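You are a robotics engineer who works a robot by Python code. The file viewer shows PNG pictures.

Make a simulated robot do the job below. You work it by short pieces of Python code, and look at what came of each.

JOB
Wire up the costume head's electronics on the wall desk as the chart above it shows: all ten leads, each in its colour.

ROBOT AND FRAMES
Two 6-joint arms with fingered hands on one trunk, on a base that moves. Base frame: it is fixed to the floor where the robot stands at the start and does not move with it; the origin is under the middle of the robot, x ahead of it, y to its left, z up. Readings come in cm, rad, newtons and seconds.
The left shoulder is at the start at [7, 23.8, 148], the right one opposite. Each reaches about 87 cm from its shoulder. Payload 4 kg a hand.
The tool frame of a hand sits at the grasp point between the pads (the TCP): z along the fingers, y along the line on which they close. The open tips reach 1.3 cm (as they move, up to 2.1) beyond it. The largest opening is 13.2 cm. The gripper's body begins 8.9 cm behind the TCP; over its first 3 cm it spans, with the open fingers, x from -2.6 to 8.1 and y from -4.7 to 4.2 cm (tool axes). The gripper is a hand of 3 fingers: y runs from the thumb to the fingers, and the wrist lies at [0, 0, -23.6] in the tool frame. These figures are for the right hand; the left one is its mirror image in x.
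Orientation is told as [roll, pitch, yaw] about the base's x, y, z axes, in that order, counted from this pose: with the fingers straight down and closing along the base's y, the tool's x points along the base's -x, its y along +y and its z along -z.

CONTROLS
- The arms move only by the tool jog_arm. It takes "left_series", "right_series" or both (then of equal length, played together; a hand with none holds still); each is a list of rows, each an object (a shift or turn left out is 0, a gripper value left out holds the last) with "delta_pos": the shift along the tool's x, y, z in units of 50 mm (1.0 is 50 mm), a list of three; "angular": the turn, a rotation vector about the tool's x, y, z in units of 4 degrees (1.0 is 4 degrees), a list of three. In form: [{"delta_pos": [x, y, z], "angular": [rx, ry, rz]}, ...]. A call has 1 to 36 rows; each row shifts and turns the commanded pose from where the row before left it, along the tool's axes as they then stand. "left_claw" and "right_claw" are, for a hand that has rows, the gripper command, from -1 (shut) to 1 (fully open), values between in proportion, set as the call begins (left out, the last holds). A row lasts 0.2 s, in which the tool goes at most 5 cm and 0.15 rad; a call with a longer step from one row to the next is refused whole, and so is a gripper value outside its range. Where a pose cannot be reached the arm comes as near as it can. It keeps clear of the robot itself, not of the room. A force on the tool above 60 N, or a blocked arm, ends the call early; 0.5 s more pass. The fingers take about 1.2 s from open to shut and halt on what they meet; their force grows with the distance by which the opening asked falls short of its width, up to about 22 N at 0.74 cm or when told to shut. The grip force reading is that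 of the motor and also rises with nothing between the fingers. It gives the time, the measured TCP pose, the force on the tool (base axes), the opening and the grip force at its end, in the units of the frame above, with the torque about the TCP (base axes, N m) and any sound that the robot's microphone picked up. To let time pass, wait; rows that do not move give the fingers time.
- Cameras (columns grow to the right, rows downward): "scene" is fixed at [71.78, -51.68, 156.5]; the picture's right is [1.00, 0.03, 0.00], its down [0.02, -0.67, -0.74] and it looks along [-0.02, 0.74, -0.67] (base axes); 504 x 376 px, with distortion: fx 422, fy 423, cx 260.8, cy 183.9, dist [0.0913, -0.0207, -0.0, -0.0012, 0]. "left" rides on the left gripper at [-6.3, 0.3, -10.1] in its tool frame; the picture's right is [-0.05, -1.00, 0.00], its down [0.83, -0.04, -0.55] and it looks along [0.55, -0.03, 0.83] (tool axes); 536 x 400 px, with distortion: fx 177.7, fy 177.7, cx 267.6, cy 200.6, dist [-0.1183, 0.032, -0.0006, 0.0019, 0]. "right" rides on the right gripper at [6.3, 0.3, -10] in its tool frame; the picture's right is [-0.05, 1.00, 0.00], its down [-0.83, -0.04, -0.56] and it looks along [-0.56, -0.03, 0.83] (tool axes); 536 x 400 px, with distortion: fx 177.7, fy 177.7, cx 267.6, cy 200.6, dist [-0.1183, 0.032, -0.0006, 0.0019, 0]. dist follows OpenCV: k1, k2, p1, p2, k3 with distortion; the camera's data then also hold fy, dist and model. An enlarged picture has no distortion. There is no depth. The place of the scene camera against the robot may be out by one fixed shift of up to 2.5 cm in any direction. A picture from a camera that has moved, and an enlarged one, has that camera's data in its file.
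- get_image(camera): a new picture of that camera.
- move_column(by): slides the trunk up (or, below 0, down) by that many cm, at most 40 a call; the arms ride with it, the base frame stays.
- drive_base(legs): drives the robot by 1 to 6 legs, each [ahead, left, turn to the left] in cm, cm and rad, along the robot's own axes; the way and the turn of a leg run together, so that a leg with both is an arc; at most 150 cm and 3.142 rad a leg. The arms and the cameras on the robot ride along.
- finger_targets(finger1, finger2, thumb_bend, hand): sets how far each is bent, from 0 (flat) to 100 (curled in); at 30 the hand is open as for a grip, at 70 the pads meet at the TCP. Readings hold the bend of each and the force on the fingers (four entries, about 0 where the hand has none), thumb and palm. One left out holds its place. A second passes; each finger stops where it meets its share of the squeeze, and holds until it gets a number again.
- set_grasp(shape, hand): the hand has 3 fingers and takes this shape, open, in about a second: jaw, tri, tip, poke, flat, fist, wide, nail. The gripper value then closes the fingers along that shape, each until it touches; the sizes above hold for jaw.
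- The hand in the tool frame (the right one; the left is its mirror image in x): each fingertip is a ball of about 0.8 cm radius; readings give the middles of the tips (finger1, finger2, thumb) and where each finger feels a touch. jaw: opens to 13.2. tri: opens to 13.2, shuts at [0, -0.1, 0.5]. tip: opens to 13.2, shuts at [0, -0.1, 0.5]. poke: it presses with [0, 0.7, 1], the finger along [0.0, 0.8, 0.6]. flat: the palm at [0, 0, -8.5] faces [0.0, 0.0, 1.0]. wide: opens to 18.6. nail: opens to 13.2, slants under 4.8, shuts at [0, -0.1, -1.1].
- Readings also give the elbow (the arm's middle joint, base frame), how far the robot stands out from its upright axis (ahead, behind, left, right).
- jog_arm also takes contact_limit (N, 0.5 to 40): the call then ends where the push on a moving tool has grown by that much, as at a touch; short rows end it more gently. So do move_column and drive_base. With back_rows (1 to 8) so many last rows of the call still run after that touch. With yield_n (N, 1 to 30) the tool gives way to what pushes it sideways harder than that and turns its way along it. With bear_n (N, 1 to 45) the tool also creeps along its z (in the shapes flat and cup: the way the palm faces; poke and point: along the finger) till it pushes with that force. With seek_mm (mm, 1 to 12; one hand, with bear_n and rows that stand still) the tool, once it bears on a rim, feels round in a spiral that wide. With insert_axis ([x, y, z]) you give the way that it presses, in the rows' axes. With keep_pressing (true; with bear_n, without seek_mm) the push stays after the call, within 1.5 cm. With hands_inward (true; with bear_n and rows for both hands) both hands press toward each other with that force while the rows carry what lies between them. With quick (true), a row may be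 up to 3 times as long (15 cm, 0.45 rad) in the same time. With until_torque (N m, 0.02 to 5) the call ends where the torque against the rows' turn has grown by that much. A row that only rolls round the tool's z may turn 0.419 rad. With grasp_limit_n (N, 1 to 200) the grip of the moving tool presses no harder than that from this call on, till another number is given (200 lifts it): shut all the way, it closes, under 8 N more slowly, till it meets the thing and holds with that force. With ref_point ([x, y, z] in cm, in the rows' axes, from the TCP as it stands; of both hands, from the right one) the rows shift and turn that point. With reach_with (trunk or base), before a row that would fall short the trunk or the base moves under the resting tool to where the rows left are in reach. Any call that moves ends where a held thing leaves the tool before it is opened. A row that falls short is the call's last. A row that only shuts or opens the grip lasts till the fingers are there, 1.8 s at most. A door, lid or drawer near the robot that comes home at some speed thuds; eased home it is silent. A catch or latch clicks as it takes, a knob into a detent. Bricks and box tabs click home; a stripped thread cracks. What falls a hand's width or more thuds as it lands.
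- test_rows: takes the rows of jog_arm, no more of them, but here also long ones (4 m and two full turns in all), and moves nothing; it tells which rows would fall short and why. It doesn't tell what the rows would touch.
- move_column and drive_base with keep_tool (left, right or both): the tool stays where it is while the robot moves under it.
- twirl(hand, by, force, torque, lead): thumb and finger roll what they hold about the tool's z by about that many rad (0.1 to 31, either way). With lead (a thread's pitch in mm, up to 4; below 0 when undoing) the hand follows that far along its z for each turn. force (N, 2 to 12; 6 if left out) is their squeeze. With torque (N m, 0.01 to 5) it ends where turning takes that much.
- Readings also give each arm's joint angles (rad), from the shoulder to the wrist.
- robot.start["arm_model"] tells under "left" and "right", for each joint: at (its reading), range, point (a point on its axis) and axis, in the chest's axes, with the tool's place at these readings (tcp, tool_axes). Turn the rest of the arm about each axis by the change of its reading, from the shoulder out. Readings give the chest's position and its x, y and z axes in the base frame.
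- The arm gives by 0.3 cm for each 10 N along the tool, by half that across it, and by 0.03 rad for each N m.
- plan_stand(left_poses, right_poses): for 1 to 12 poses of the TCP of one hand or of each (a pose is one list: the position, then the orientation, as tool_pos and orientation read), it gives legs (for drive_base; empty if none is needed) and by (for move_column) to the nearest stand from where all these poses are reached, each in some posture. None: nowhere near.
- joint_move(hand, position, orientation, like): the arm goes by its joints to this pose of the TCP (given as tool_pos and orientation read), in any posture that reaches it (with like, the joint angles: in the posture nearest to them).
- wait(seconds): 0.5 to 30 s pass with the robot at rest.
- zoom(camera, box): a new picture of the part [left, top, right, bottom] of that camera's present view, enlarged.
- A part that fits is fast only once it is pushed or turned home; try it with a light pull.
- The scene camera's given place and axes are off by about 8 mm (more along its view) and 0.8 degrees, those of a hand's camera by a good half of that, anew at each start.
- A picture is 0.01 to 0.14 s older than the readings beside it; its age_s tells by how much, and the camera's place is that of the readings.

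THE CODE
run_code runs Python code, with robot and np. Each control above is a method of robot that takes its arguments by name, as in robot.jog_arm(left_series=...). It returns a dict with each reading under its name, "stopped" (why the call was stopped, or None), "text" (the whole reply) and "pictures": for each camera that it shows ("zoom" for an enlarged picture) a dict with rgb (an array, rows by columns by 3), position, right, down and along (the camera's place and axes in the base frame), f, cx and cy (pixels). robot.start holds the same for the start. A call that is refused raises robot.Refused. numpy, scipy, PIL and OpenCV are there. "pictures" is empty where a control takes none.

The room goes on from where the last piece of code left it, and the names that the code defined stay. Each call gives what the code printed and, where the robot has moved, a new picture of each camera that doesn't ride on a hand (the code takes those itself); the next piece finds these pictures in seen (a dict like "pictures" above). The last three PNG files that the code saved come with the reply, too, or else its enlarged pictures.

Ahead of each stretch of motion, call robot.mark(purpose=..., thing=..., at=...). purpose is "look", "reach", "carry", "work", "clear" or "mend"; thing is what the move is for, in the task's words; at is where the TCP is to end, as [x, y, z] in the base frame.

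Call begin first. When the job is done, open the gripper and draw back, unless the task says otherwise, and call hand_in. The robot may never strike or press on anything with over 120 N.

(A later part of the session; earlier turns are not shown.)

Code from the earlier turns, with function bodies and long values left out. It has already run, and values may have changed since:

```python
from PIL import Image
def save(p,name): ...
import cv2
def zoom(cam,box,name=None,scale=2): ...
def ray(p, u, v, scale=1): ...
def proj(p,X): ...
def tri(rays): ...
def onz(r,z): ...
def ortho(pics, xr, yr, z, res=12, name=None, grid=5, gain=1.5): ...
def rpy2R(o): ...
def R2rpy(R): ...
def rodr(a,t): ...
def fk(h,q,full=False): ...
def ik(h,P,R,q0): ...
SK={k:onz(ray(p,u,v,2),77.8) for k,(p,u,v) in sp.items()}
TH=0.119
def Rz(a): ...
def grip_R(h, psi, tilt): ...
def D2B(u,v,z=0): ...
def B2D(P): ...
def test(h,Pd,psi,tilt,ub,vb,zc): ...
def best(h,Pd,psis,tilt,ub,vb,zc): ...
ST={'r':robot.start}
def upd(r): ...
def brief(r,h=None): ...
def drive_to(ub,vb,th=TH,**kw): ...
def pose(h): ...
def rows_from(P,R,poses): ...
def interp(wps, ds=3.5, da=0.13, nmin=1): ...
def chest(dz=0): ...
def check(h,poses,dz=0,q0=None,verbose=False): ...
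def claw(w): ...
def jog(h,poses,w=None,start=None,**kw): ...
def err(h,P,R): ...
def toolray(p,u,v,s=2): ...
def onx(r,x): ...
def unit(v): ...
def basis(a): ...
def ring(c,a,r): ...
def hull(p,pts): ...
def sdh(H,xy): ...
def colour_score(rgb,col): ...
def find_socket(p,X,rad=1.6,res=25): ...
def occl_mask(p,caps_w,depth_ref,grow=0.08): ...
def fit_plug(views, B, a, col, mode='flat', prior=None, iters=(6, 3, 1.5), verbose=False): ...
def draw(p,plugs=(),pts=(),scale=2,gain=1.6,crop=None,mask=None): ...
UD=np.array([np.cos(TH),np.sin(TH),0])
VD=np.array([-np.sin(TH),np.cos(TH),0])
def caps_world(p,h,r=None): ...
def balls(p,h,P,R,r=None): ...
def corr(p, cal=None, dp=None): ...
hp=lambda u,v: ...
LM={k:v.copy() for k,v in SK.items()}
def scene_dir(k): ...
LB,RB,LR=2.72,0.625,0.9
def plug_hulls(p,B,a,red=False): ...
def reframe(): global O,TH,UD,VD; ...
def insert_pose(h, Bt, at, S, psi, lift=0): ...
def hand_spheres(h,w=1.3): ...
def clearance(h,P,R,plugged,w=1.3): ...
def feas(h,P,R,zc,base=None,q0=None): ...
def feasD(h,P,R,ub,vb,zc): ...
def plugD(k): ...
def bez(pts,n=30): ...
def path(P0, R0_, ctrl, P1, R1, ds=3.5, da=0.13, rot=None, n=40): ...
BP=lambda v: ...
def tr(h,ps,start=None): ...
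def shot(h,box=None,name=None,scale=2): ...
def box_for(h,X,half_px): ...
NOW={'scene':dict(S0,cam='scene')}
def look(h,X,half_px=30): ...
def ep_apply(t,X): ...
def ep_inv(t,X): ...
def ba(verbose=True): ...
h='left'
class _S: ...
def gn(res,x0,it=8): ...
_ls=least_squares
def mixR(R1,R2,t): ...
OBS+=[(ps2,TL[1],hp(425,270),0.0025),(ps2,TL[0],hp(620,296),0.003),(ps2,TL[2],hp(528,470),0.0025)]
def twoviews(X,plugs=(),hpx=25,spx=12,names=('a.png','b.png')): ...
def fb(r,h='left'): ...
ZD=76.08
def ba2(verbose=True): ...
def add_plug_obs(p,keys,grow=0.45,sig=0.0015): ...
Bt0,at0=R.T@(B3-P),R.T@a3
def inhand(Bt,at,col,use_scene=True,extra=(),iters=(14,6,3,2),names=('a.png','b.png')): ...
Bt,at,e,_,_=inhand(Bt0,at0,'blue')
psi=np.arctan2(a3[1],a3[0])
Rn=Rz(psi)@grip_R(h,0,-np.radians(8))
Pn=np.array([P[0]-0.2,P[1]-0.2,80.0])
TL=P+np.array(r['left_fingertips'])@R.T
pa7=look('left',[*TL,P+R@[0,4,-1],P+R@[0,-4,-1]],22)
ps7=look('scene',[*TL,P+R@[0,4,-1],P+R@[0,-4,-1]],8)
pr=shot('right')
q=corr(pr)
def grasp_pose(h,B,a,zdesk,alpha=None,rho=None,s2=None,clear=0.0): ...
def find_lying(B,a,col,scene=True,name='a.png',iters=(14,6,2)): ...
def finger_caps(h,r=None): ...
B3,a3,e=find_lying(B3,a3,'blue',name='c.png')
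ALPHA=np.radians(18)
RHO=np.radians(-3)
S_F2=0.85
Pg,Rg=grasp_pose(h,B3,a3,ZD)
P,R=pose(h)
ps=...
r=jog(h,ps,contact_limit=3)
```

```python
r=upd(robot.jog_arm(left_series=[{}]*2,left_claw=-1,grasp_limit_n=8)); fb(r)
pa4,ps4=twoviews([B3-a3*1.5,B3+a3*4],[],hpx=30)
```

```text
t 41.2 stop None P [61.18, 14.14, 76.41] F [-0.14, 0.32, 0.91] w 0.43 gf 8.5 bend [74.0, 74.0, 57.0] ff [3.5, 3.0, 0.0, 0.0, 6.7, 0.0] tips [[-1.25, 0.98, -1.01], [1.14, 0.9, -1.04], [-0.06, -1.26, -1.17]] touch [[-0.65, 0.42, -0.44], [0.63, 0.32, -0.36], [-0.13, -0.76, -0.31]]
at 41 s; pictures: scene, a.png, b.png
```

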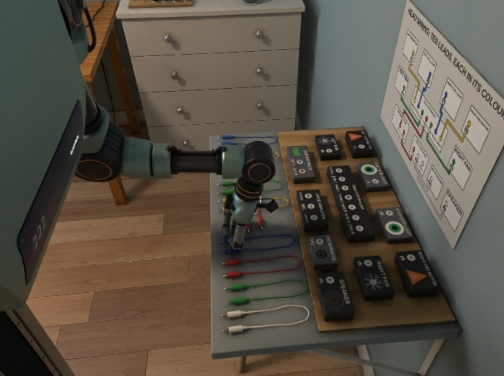

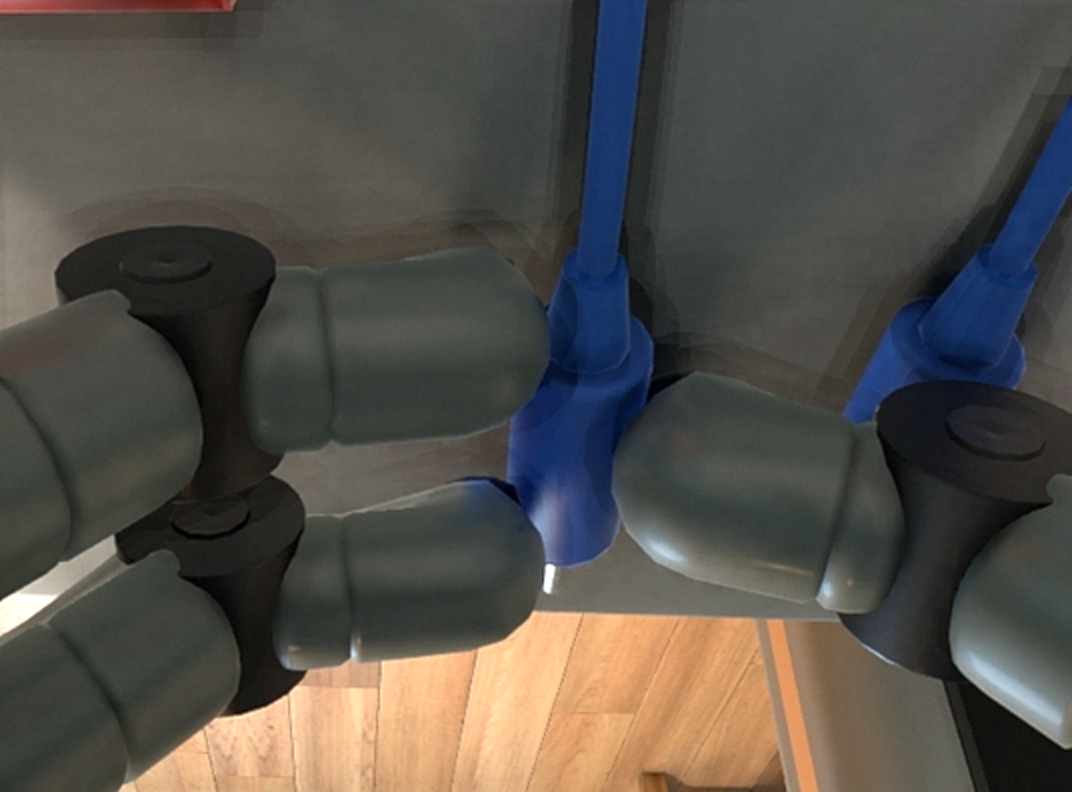

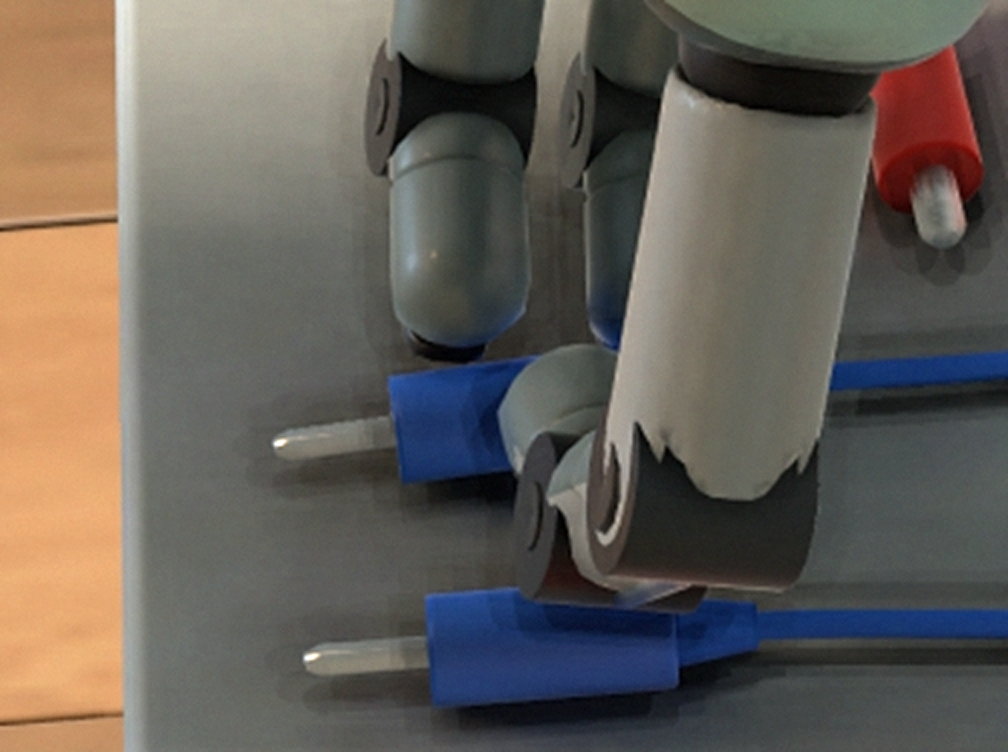

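```python
P,R=pose(h); Bq=B3.copy(); Bq[2]=76.55; Bt0,at0=R.T@(Bq-P),R.T@a3; print(Bt0,at0)
robot.mark(purpose='carry',thing='blue lead, first plug',at=(LM['EYER']+[0,0,2]).tolist())
r=jog(h,[(P+[0,0,z],R) for z in (0.4,1.0,1.8,2.6,2.6,2.6)]); fb(r)
pa4,ps4=twoviews([B3-a3*1.5+[0,0,2],B3+a3*4+[0,0,2]],[],hpx=30)
```

```text
[1.64 0.02 0.38] [-0.95  0.   -0.3 ]
t 42.5 stop None P [61.01, 14.19, 79.07] F [0.22, 0.0, -0.17] w 0.27 gf 8.4 bend [73.0, 77.0, 88.0] ff [5.9, 0.1, 0.1, 0.0, 5.7, 0.0] tips [[-1.25, 0.98, -1.01], [1.26, 0.46, -1.26], [-0.06, -1.26, -1.17]] touch [[-0.61, 0.51, -0.38], None, [-0.49, -0.72, -0.28]]
at 43 s; pictures: scene, a.png, b.png
```

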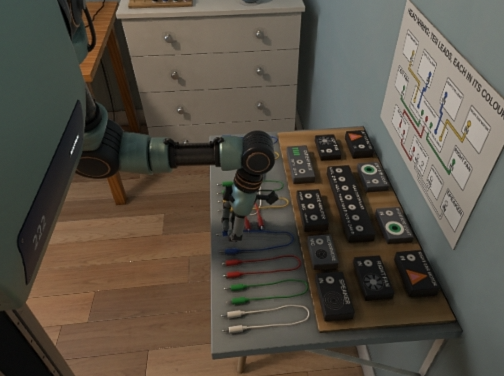

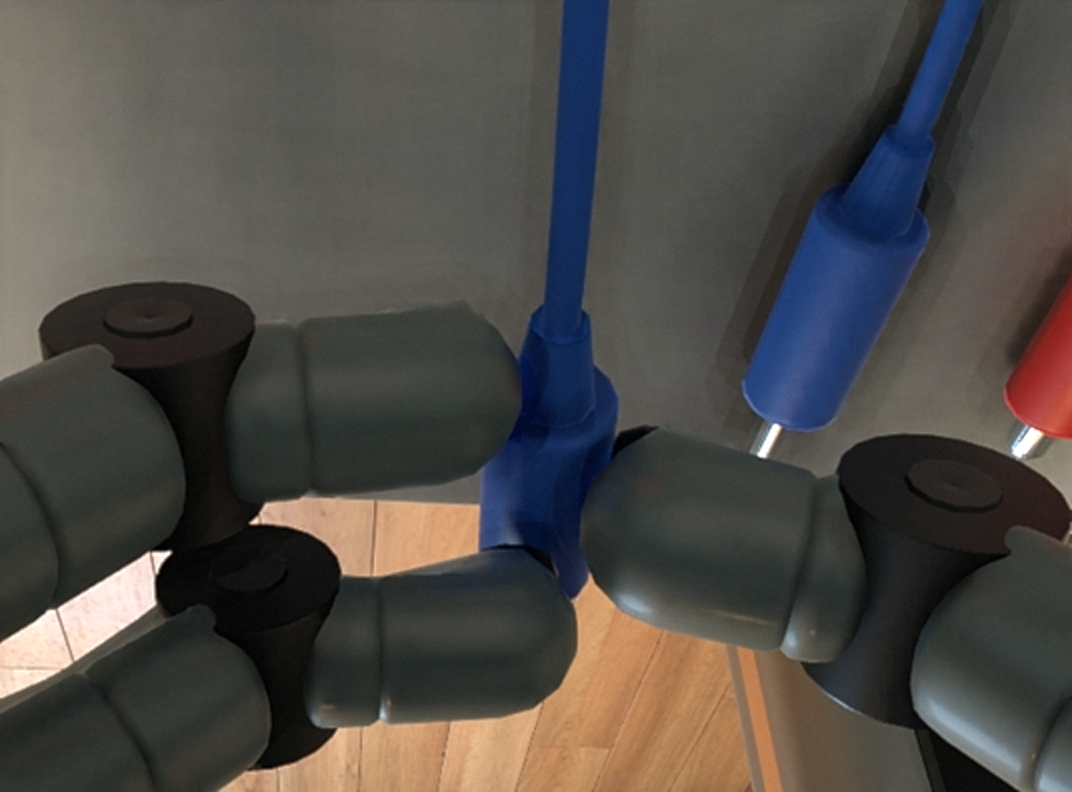

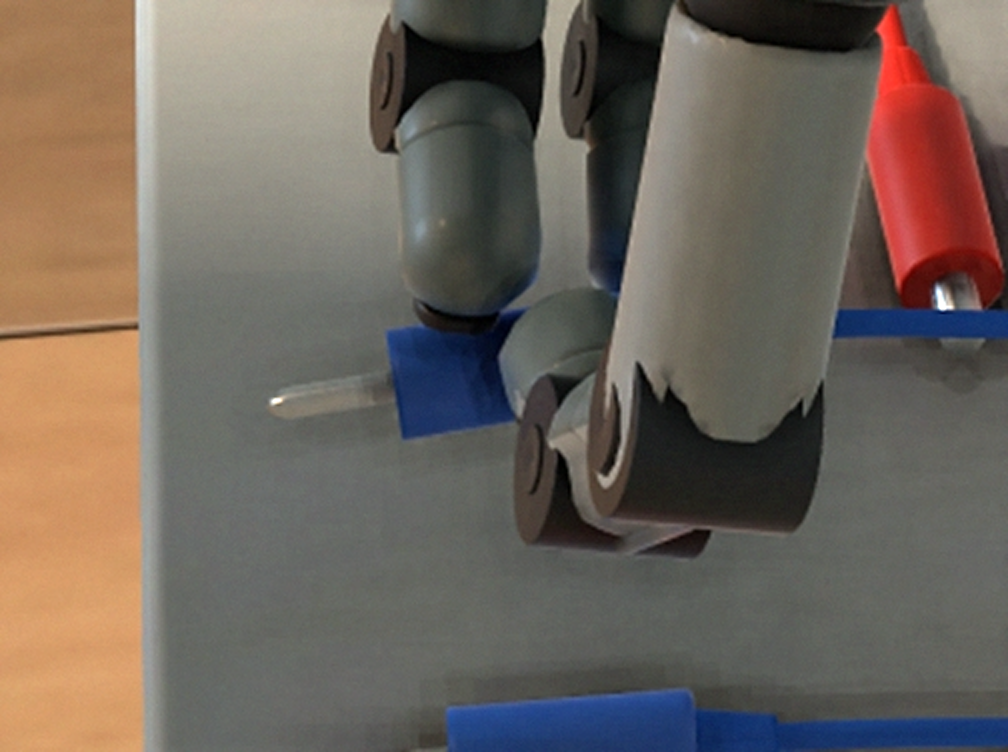

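```python
r=upd(robot.jog_arm(left_series=[{}]*3,left_claw=-1,grasp_limit_n=16)); fb(r)
def inhand(Bt,at,col,use_scene=True,extra=(),iters=(8,4,2,2),names=('a.png','b.png'),sp=0.4,sa=0.25):
    P,R=pose(h); B,a=P+R@Bt,R@at; B0,a0=B.copy(),a.copy()
    pa,ps_=twoviews([B-a*1.6,B+a*4,*extra],names=None,hpx=15,spx=8); qa,qs=corr(pa),corr(ps_); caps=caps_world(qa,h); views=[]
    for q in ([qa,qs] if use_scene else [qa]):
        views.append((q,occl_mask(q,caps,np.linalg.norm(B+a*1.4-q['position'])+1.5,0.12)))
    pri=lambda b,aa:np.r_[(b+aa*2.2-B0-a0*2.2)/sp,(aa-a0)/sa]*1.0
    B,a,e=fit_plug(views,B,a,col,mode='free',iters=iters,prior=pri)
    if names:
        Image.fromarray(draw(qa,[(B,a,col=='red')],gain=1.5,mask=views[0][1])).save(names[0]); Image.fromarray(draw(qs,[(B,a,col=='red')],gain=2.2,mask=views[1][1] if use_scene else None)).save(names[1])
    return R.T@(B-P),R.T@a,e,pa,ps_
Bt,at,e,_,_=inhand(Bt0,at0,'blue'); print(Bt,at,e,np.degrees(np.arcsin(-at[2])))
```

```text
t 43.2 stop None P [61.02, 14.18, 79.06] F [-0.36, -0.02, 0.14] w 0.02 gf 16.2 bend [73.0, 79.0, 88.0] ff [11.6, 0.0, 0.0, 0.1, 11.9, 0.0] tips [[-1.2, 1.17, -0.98], [1.21, -0.01, -1.45], [-0.01, -1.11, -1.2]] touch [[-0.66, 0.6, -0.33], None, [-0.46, -0.68, -0.29]]
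[ 1.58 -0.05  0.48] [-0.92  0.02 -0.39] 0.13807129458309608 23.048527292470816
at 43 s; pictures: scene, a.png, b.png
```

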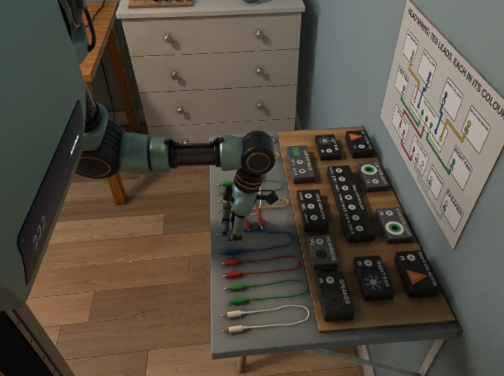

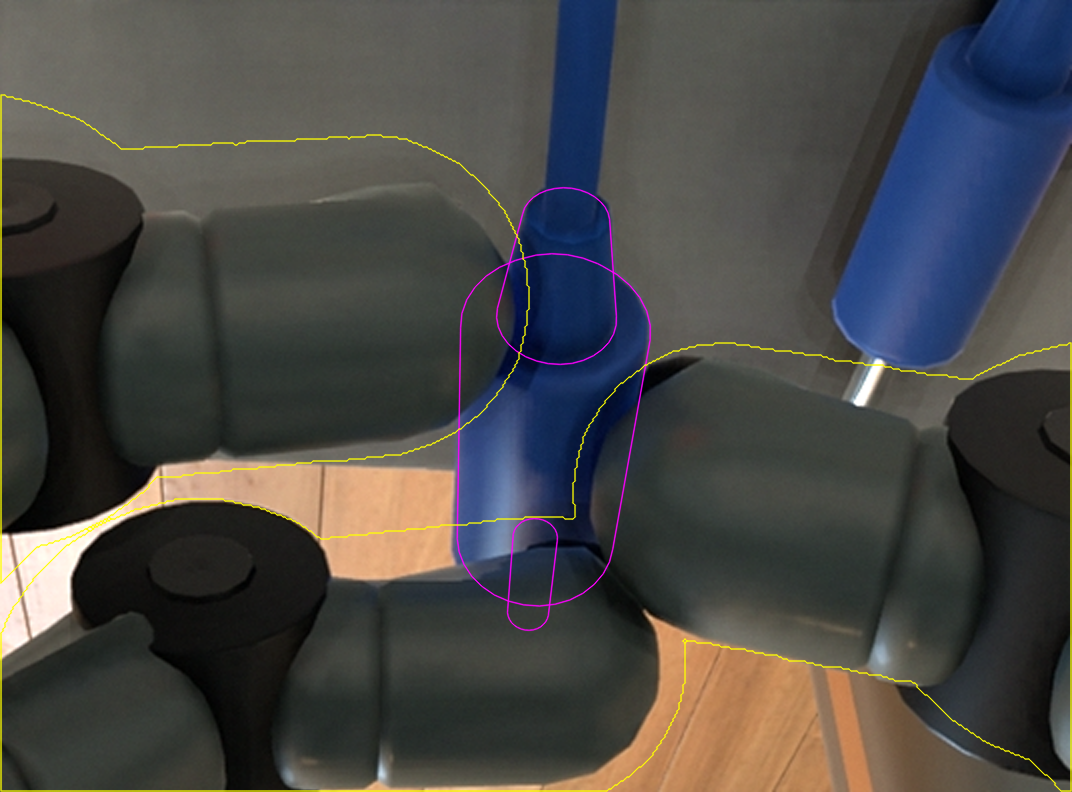

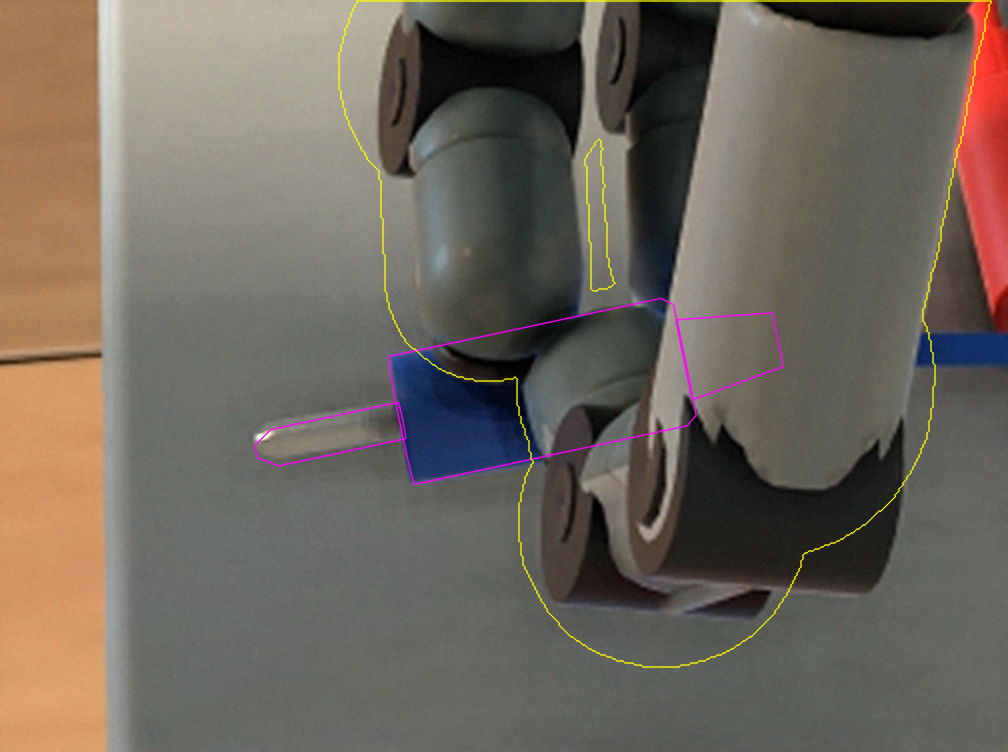

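```python
at=unit([-np.cos(np.radians(22)),0.01,-np.sin(np.radians(22))]); Bt=np.array([1.58,-0.04,0.45])
def carry_path(h,Pi,Ri,up=9,over=6,ds=3.2,da=0.13):
    P,R=pose(h)
    return path(P,R,[P+[0,0,up]+UD*1.0,Pi+[0,0,over]-UD*4],Pi,Ri,ds=ds,da=da,rot=[(0.1,mixR(R,Ri,0.1)),(0.85,mixR(R,Ri,0.95))])
Pi,Ri=insert_pose(h,Bt,at,LM['EYER'],TH+np.radians(-20),lift=1.4+1.5)
ps=carry_path(h,Pi,Ri); print(len(ps),check(h,ps)); t=tr(h,ps); print(t); print(np.array([B2D(p+r_@(Bt-at*1.4)) for p,r_ in ps]))
if 'short' not in t:
    robot.mark(purpose='carry',thing='blue lead, first plug to EYE R',at=(Pi-[0,0,2.9]).tolist())
    r=jog(h,ps); fb(r); print(err(h,Pi,Ri),r['left_joint angles'])
    Bt2,at2,e,pa,ps_=inhand(Bt,at,'blue',extra=[LM['EYER']+[1.5,1.5,0],LM['EYER']-[1.5,1.5,0]]); print(Bt2,at2,e,np.degrees(np.arcsin(-at2[2])))
```

```text
13 (np.float64(0.0), np.float64(0.199), np.float64(0.41), array([ 0.02,  0.33,  0.  ,  1.23,  1.65, -0.44,  0.1 ]))
every row is in reach
[[-33.01  -8.26  80.7 ]
 [-31.58  -8.15  81.97]
 [-29.59  -8.02  82.99]
 [-27.13  -7.88  83.81]
 [-24.29  -7.73  84.44]
 [-21.19  -7.59  84.86]
 [-17.92  -7.45  85.09]
 [-14.59  -7.33  85.12]
 [-11.3   -7.21  84.96]
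 [ -8.17  -7.12  84.61]
 [ -5.29  -7.06  84.05]
 [ -2.58  -7.01  83.19]
 [  0.    -6.98  81.33]]
t 46.6 stop None P [91.75, 18.98, 84.14] F [-0.6, -1.0, -0.1] w 0.0 gf 16.1 bend [73.0, 79.0, 87.0] ff [12.0, 0.0, 0.0, 0.0, 12.3, 0.0] tips [[-1.2, 1.17, -0.98], [1.21, -0.01, -1.45], [0.0, -1.22, -1.1]] touch [[-0.71, 0.63, -0.2], None, [-0.48, -0.57, -0.24]]
(array([ 0.18,  0.11, -0.23]), array([-0.  ,  0.01,  0.  ])) [0.023, 0.328, 0.0, 1.227, 1.639, -0.438, 0.113]
[ 1.68 -0.25  0.63] [-0.94 -0.04 -0.32] 0.3147476714740319 18.963464166844513
at 47 s; pictures: scene, a.png, b.png
```

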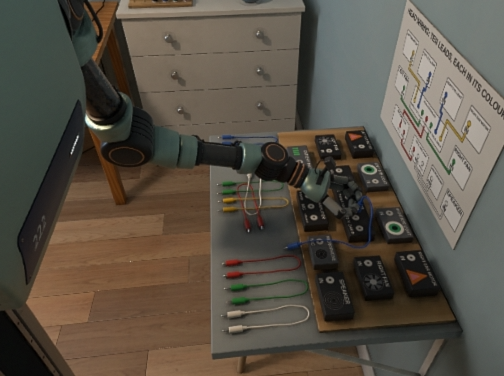

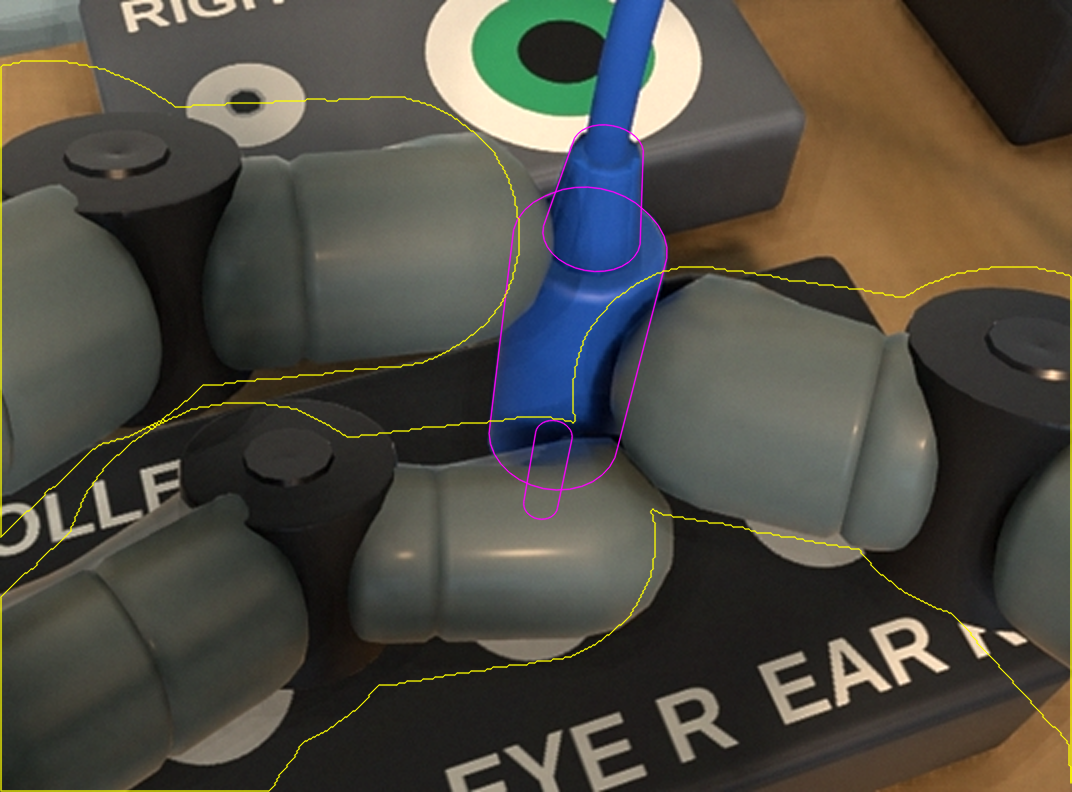

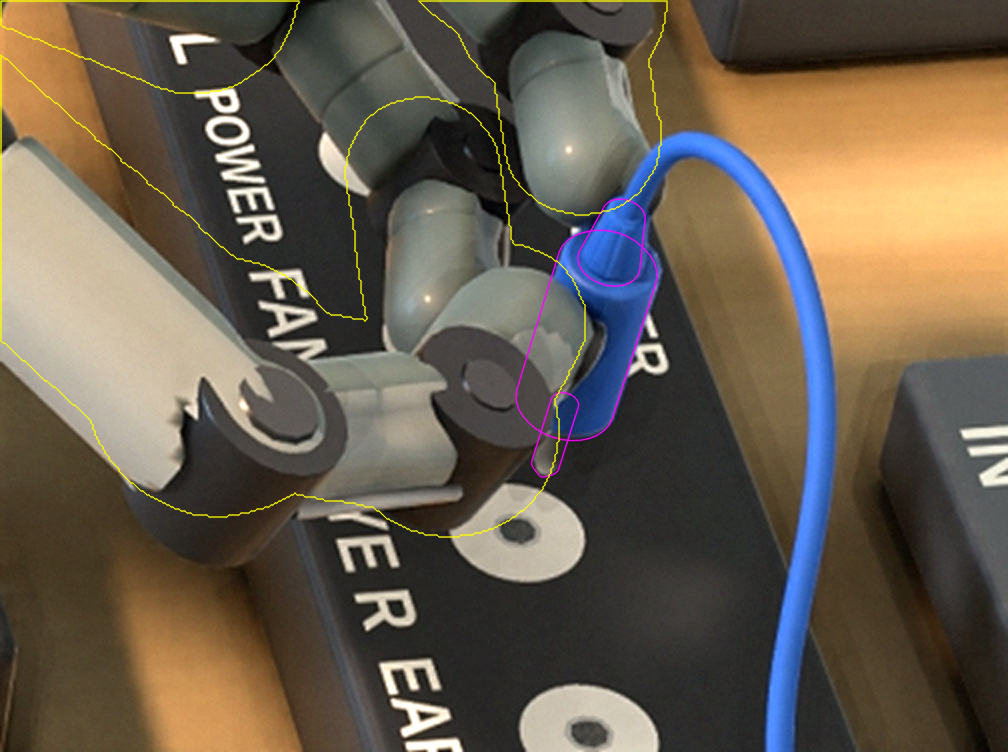

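```python
pz=shot('scene',[265,170,405,275]); Image.fromarray(draw(corr(pz),gain=1.8)).save('a.png')
pA=shot('left'); Image.fromarray(draw(corr(pA),pts=[LM[k] for k in SK if (LM[k]-pA['position'])@pA['along']>3],gain=1.3)).save('b.png')
def sock_obs(keys,rad=0.8,thr=0.88,add=True):
    out={}
    q0=corr(NOW['left']) if 'left' in NOW and np.abs(NOW['left']['P']-pose('left')[0]).max()<1e-6 else corr(shot('left'))
    om=occl_mask(q0,caps_world(q0,'left'),99,0.1)
    for k in keys:
        if (LM[k]-q0['position'])@q0['along']<4: continue
        uv=proj(q0,ring(LM[k],[0,0,1],1.05))
        if uv.min()<3 or uv[:,0].max()>532 or uv[:,1].max()>335 or om[uv[:,1].astype(int),uv[:,0].astype(int)].any(): continue
        p=look('left',ring(LM[k],[0,0,1],1.6),12); f=find_socket(corr(p),LM[k],rad=rad)
        if f and f[2]>thr:
            out[k]=f[0]-LM[k]
            if add: OBS.append((p,k,f[1],0.0012))
    return out
print(sock_obs(list(SK)))
s=ba2()
```

```text
{}
scene [-1.15  0.2  -0.61] [-9.3  8.9 -4.1] sd [0.43 0.25 0.24] [1.6 4.3 3.7]
right [-0.03 -0.1  -0.45] [ 3.  -3.9  6.1] sd [0.09 0.06 0.09] [2.3 4.3 5.1]
left [0.72 0.32 0.48] [0.7 0.6 8. ] sd [0.1  0.1  0.09] [1.2 3.5 3.6]
{'LEAR': (79.97, 0.24), 'LEYE': (79.63, 0.61), 'LFAN': (79.25, 0.23), 'MIC': (79.25, 0.1), 'REAR': (80.05, 0.19), 'REYE': (79.63, 0.61), 'RFAN': (79.28, 0.16), 'SPK': (79.71, 0.14), 'amp': (79.63, 0.1), 'bat': (79.6, 0.15), 'ctl': (79.83, 0.16), 'plug': (76.71, 0.05)}
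rms 0.56 max 2.9 dp max [0.06 0.06 0.05] EPT {0: array([-0.14, -0.1 , -0.18])}
big [(('d', 'rR1'), -2.9), (('d', 'rR2'), -2.9)]
at 47 s; pictures: a.png, b.png
```

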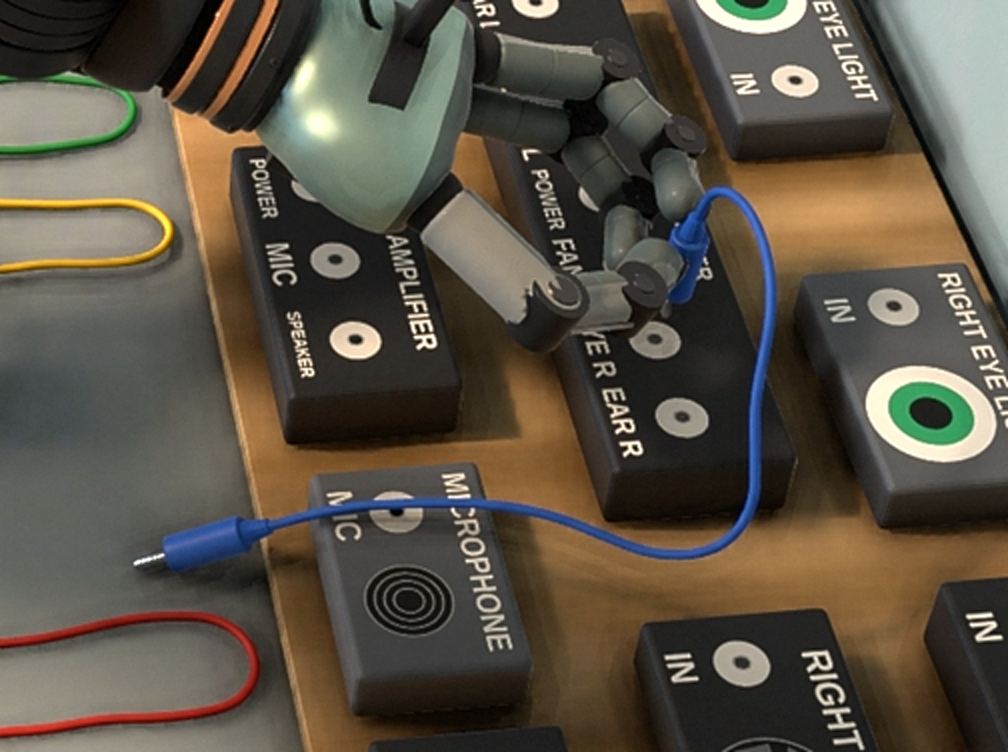

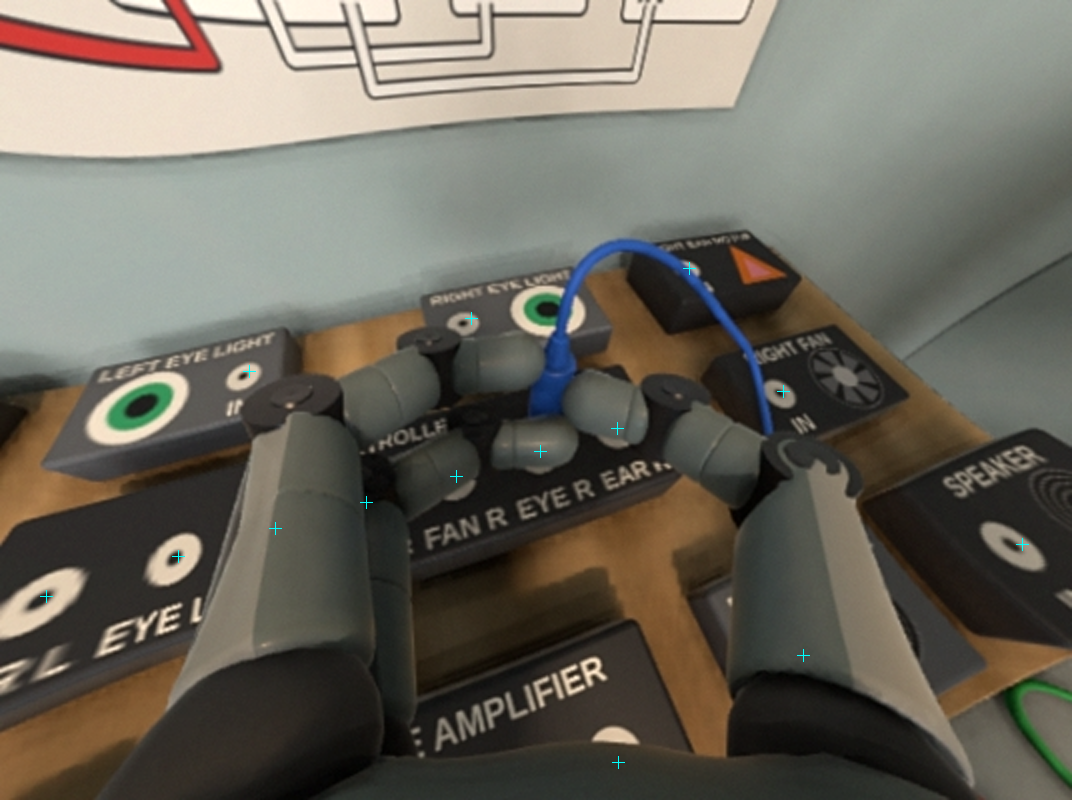

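```python
def sock_obs(keys,rad=0.8,thr=0.9,add=True):
    out={}; NOW['left']=shot('left'); q0=corr(NOW['left'])
    for k in keys:
        if (LM[k]-q0['position'])@q0['along']<4: continue
        c=(LM[k]-q0['position']); 
        if np.linalg.norm(c)/(c@q0['along'])>2.1: continue
        uv=proj(q0,ring(LM[k],[0,0,1],1.0))
        if uv.min()<0 or uv[:,0].max()>535 or uv[:,1].max()>365: continue
        p=look('left',ring(LM[k],[0,0,1],1.6),12); f=find_socket(corr(p),LM[k],rad=rad)
        if f and f[2]>thr:
            out[k]=((f[0]-LM[k])[:2].round(2).tolist(),round(f[2],2))
            if add: OBS.append((p,k,f[1],0.0012))
    return out
print(sock_obs(list(SK)))
FIXZ={'plug':(76.58,0.12)}
s=ba2()
P,R=pose(h); B,a=P+R@Bt,R@at
pz=look('scene',[B-a*1.5,B+a*3.6,LM['EYER']-VD],5); Image.fromarray(draw(corr(pz),[(B,a,False)],pts=[LM['EYER'],ring(LM['EYER'],[0,0,1],0.95)],gain=2.2)).save('a.png')
pz2=look('left',[B-a*1.5,B+a*3.6,LM['EYER']-UD],10); Image.fromarray(draw(corr(pz2),[(B,a,False)],pts=[LM['EYER'],ring(LM['EYER'],[0,0,1],0.95)],gain=1.6)).save('b.png')
```

```text
{'EYEL': ([-0.09, 0.05], 0.9)}
scene [-1.08  0.24 -0.63] [-9.4  9.3 -3.1] sd [0.4  0.2  0.22] [1.6 3.7 3. ]
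right [-0.04 -0.1  -0.42] [ 3.2 -3.3  6.5] sd [0.08 0.06 0.08] [2.2 3.9 5.2]
left [0.73 0.35 0.53] [0.8 0.8 7.1] sd [0.09 0.09 0.06] [1.2 3.3 2.9]
{'LEAR': (79.91, 0.23), 'LEYE': (79.58, 0.61), 'LFAN': (79.19, 0.23), 'MIC': (79.21, 0.09), 'REAR': (80.0, 0.18), 'REYE': (79.58, 0.61), 'RFAN': (79.24, 0.16), 'SPK': (79.67, 0.14), 'amp': (79.58, 0.09), 'bat': (79.55, 0.14), 'ctl': (79.78, 0.15), 'plug': (76.67, 0.06)}
rms 0.56 max 2.9 dp max [0.05 0.07 0.05] EPT {0: array([-0.17, -0.06,  1.21])}
big [(('d', 'rR1'), -2.9), (('d', 'rR2'), -2.9)]
at 47 s; pictures: a.png, b.png
```

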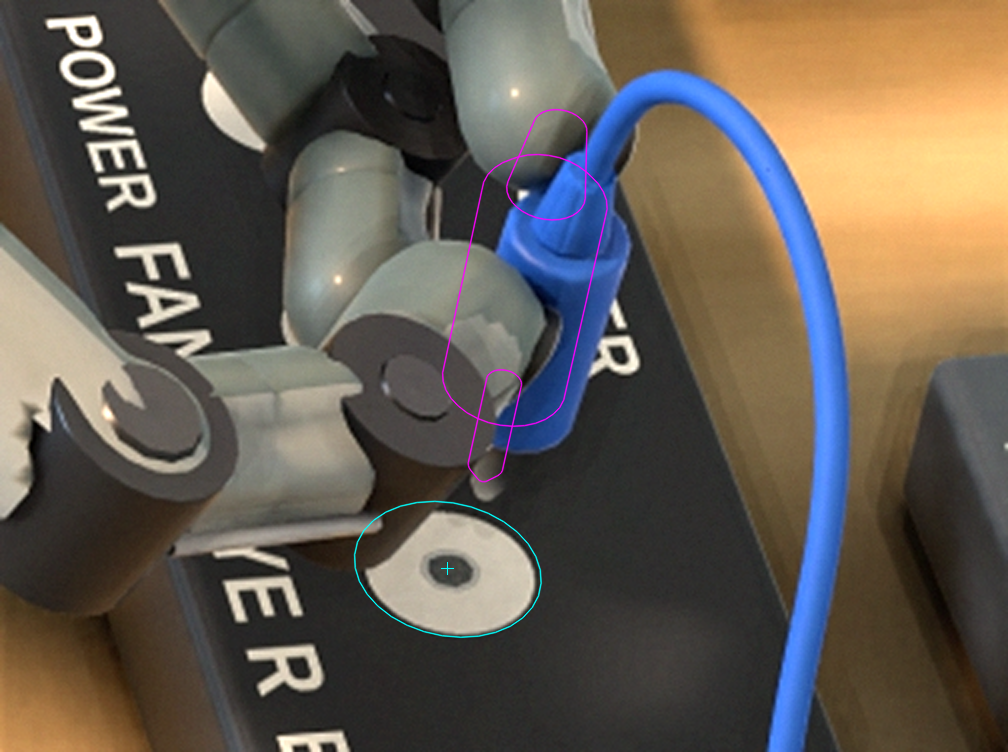

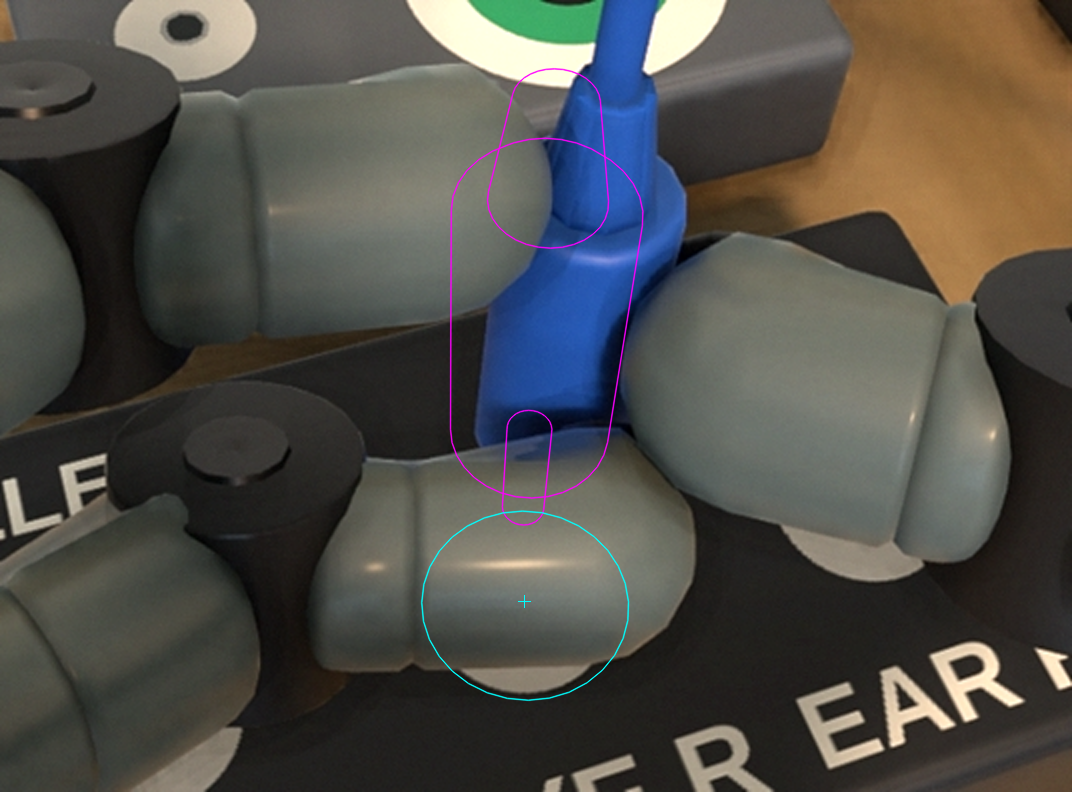

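```python
import types
src_fs=None
def find_socket(p,X,rad=1.6,res=25,red=False):
    n=int(rad*res)*2+1+int(2.6*res); g=(np.arange(n)-n//2)/res
    XX,YY=np.meshgrid(X[0]+g,X[1]+g,indexing='ij'); P=np.stack([XX.ravel(),YY.ravel(),np.full(XX.size,X[2])],-1)
    uv=proj(p,P).reshape(n,n,2).astype(np.float32); im=np.asarray(p['rgb']).astype(np.float32).min(-1); c=uv[n//2,n//2]
    if not(4<c[0]<im.shape[1]-4 and 4<c[1]<im.shape[0]-4) or (X-p['position'])@p['along']<1: return None
    w=cv2.remap(im,uv[...,0],uv[...,1],cv2.INTER_LINEAR,borderMode=cv2.BORDER_REPLICATE); best=None
    m=int(1.25*res); gg=np.arange(-m,m+1)/res; rr=np.hypot(*np.meshgrid(gg,gg))
    for ro,ri in ((0.86,0.25),(0.96,0.35)):
        T=(1/(1+np.exp((rr-ro)/0.03))*1/(1+np.exp(-(rr-ri)/0.04))).astype(np.float32); C=cv2.matchTemplate(w,T,cv2.TM_CCOEFF_NORMED)
        if best is None or C.max()>best.max(): best=C
    C=best; i,j=np.unravel_index(C.argmax(),C.shape)
    if not(0<i<C.shape[0]-1 and 0<j<C.shape[1]-1): return None
    di=0.5*(C[i-1,j]-C[i+1,j])/(C[i-1,j]-2*C[i,j]+C[i+1,j]); dj=0.5*(C[i,j-1]-C[i,j+1])/(C[i,j-1]-2*C[i,j]+C[i,j+1])
    Xn=np.array([X[0]+g[0]+(i+di+m)/res,X[1]+g[0]+(j+dj+m)/res,X[2]])
    return Xn,proj(p,Xn)[0],float(C.max())
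OBS.pop()
print(sock_obs(list(SK),thr=0.87)); s=ba2()
def fit_plug(views,B,a,col,mode='flat',prior=None,iters=(6,3,1.5),verbose=False):
    B=np.array(B,float); a=unit(a); scs=[colour_score(p['rgb'],col) for p,_ in views]
    for it,wid in enumerate(iters):
        e,f=basis(a); C=B+a*LB/2; data=[]
        def unpack(x):
            if mode=='flat': c=C+[x[0],x[1],0]; aa=Rz(x[2]/2)@a
            else: c=C+x[:3]; aa=unit(a+e*x[3]/2+f*x[4]/2)
            return c-aa*LB/2,aa
        for (p,om),sc in zip(views,scs):
            body,rel,pin=plug_hulls(p,B,a,col=='red'); px=p['f']/((C-p['position'])@p['along'])
            sig=max(0.7,wid*0.012*px); band=max(4,3.5*sig)
            allp=np.vstack([body,rel]); lo=np.maximum(np.floor(allp.min(0)-band-2),0).astype(int); hi=np.minimum(np.ceil(allp.max(0)+band+2),[sc.shape[1]-1,sc.shape[0]-1]).astype(int)
            if (hi<=lo).any(): continue
            st=max(1,int(sig/1.5)); U,V=np.meshgrid(np.arange(lo[0],hi[0],st),np.arange(lo[1],hi[1],st)); xy=np.stack([U.ravel(),V.ravel()],1)
            sd=np.minimum(sdh(body,xy),sdh(rel,xy)); val=sc[xy[:,1],xy[:,0]]; ok=np.ones(len(xy),bool)
            occ=om[xy[:,1],xy[:,0]] if om is not None else ~ok
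            cab=hull(p,np.vstack([ring(B+a*(LB+LR),a,0.22),ring(B+a*(LB+LR+1.5),a,0.7)])); ok&=~((sdh(cab,xy)<sig)&(sdh(body,xy)>0)&(sdh(rel,xy)>-sig))
            if col=='white': ok&=~((sdh(pin,xy)<sig)&(sdh(body,xy)>0))
            ins=ok&~occ&(sd<-sig); out=ok&(sd>sig)&(sd<band*1.5)
            if ins.sum()<5 or out.sum()<5: continue
            vi=np.percentile(val[ins],40); vo=np.median(val[out])
            if col!='white': vo=max(vo,np.percentile(val[out],70),0.0) if vi>0.6 else vo
            y=np.clip((val-vo)/(vi-vo),0,1); y=np.clip((y-0.15)/0.7,0,1)
            k=ok&(np.abs(sd)<band)&(~occ|((y>0.7)&(sd>-0.5*sig)&(col!='white'))); data.append((p,xy[k].astype(float),y[k],sig/2,occ[k]))
        def res(x):
            b,aa=unpack(x); o=[]
            for p,xy,y,sg,oc in data:
                body,rel,_=plug_hulls(p,b,aa); sd=np.minimum(sdh(body,xy),sdh(rel,xy)); r_=(y-1/(1+np.exp(np.clip(sd/sg,-30,30)))); o.append(np.where(oc,np.maximum(r_-0.3,0),r_))
            if prior is not None: o.append(prior(b,aa))
            return np.concatenate(o)
        if not data: return B,a,9
        s=_ls(res,np.zeros(3 if mode=='flat' else 5),loss='soft_l1',f_scale=0.3,max_nfev=20,x_scale=0.1,jac=lambda x:np.stack([(res(x+np.eye(len(x))[i]*2e-3)-res(x-np.eye(len(x))[i]*2e-3))/4e-3 for i in range(len(x))],1))
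        B,a=unpack(s.x)
    return B,a,float(np.sqrt(np.mean(s.fun**2)))
P,R=pose(h); B,a=P+R@Bt2,R@at2; qa,qs=corr(pz2),corr(pz); caps=caps_world(qa,h)
tipr=ray(qs,486,487,2)
pri=lambda b,aa:np.cross(b-aa*1.225-tipr[0],tipr[1]).repeat(20)*8
views=[(q,occl_mask(q,caps,np.linalg.norm(B+a*1.4-q['position'])+1.5,0.35)) for q in (qa,qs)]
B,a,e=fit_plug(views,B,a,'blue',mode='free',iters=(8,4,2,2),prior=pri); print(B-LM['EYER'],a,e,'tool',R.T@(B-P),R.T@a)
Image.fromarray(draw(qs,[(B,a,False)],pts=[LM['EYER'],ring(LM['EYER'],[0,0,1],0.86)],gain=2.2)).save('a.png'); Image.fromarray(draw(qa,[(B,a,False)],pts=[LM['EYER'],ring(LM['EYER'],[0,0,1],0.86)],gain=1.6)).save('b.png')
```

```text
{'LEYE': ([-0.22, 0.19], 0.94), 'EYEL': ([-0.01, 0.01], 0.98), 'SPK': ([0.08, 0.39], 0.97), 'RFAN': ([-0.02, 0.23], 0.97)}
scene [-1.04  0.22 -0.63] [-9.2  8.  -1.7] sd [0.29 0.2  0.2 ] [1.4 3.2 1.8]
right [-0.04 -0.1  -0.41] [ 2.6 -3.9  6.5] sd [0.08 0.06 0.08] [2.  3.7 5.2]
left [0.66 0.35 0.53] [1.  1.9 5.6] sd [0.08 0.09 0.06] [1.  3.1 1.8]
{'LEAR': (79.93, 0.22), 'LEYE': (79.25, 0.12), 'LFAN': (79.22, 0.22), 'MIC': (79.21, 0.08), 'REAR': (79.99, 0.16), 'REYE': (79.59, 0.61), 'RFAN': (79.22, 0.1), 'SPK': (79.59, 0.1), 'amp': (79.59, 0.08), 'bat': (79.59, 0.12), 'ctl': (79.8, 0.13), 'plug': (76.66, 0.06)}
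rms 0.56 max 2.9 dp max [0.06 0.08 0.05] EPT {0: array([-0.13, -0.04,  2.5 ])}
big [(('d', 'rR1'), -2.8), (('d', 'rR2'), -2.9)]
[ 0.23 -0.21  2.61] [ 0.05 -0.06  1.  ] 0.19533466699726715 tool [ 1.62 -0.23  0.61] [-0.95 -0.04 -0.32]
at 47 s; pictures: a.png, b.png
```

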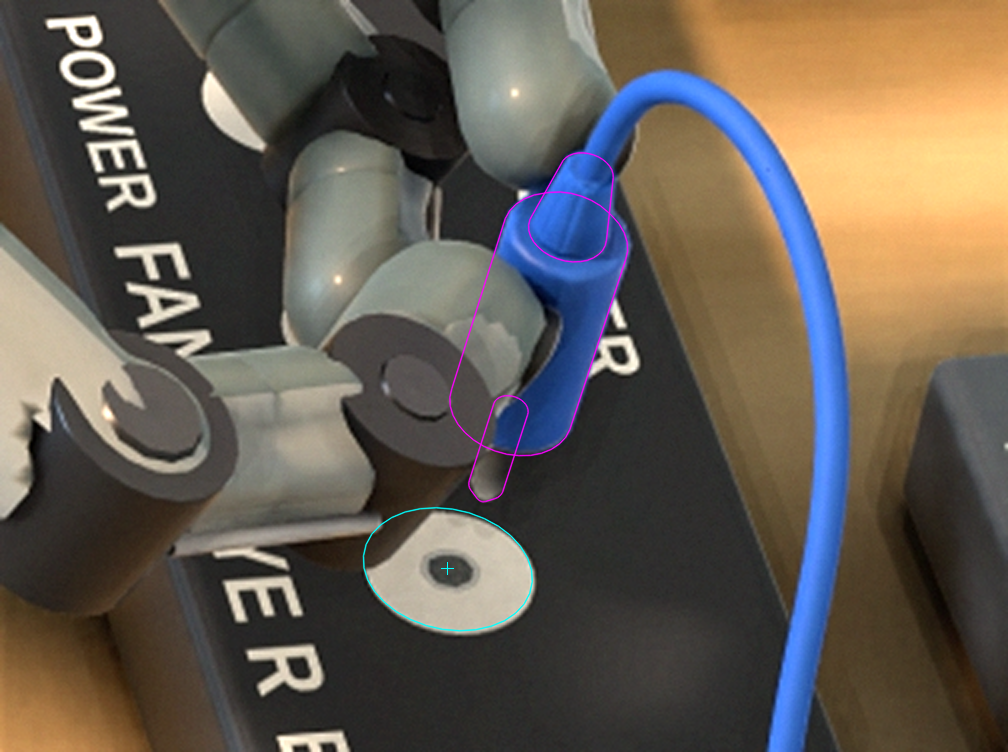

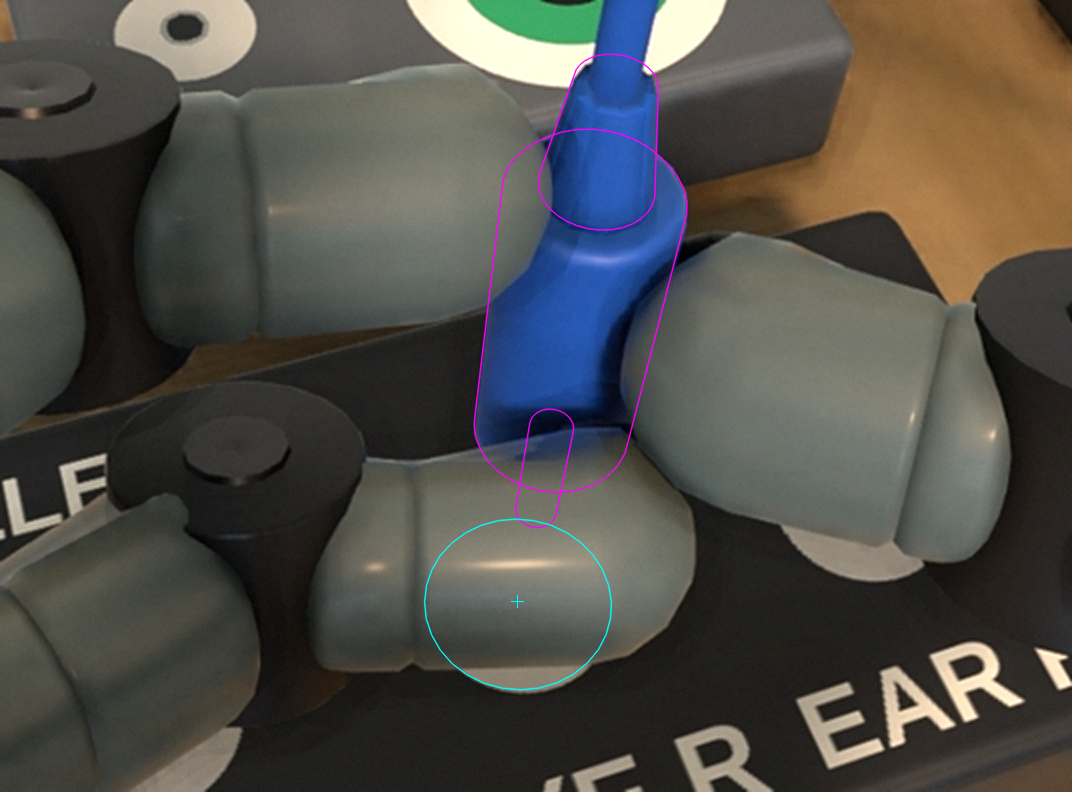

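```python
Bt,at=R.T@(B-P),R.T@a
S=LM['EYER']+UD*0.04-VD*0.07
Pi,Ri=insert_pose(h,Bt,at,S,TH+np.radians(-20),lift=1.4+0.3)
r=jog(h,interp([(P,R),(Pi,Ri)],ds=0.4,da=0.04,nmin=3)); fb(r); print(err(h,Pi,Ri))
def pin_views(Bt,at,S,red=False,names=('a.png','b.png')):
    P,R=pose(h); B,a=P+R@Bt,R@at
    ps_=look('scene',[B-a*1.5,B+a*3.6,S-VD],5); pa=look('left',[B-a*1.5,B+a*3.6,S-UD],10)
    if names:
        Image.fromarray(draw(corr(ps_),[(B,a,red)],pts=[S],gain=2.2)).save(names[0]); Image.fromarray(draw(corr(pa),[(B,a,red)],pts=[S,ring(S,[0,0,1],0.86)],gain=1.6)).save(names[1])
    return pa,ps_
pz2,pz=pin_views(Bt,at,S)
```

```text
t 48.2 stop None P [91.56, 19.14, 83.22] F [0.4, -0.2, 0.2] w 0.0 gf 15.6 bend [73.0, 79.0, 87.0] ff [11.8, 0.0, 0.1, 0.1, 12.2, 0.1] tips [[-1.2, 1.17, -0.98], [1.21, -0.01, -1.45], [0.0, -1.22, -1.1]] touch [[-0.78, 0.66, -0.21], None, [-0.55, -0.51, -0.27]]
(array([ 0.09, -0.09,  0.  ]), array([-0.,  0., -0.]))
at 48 s; pictures: scene, a.png, b.png
```

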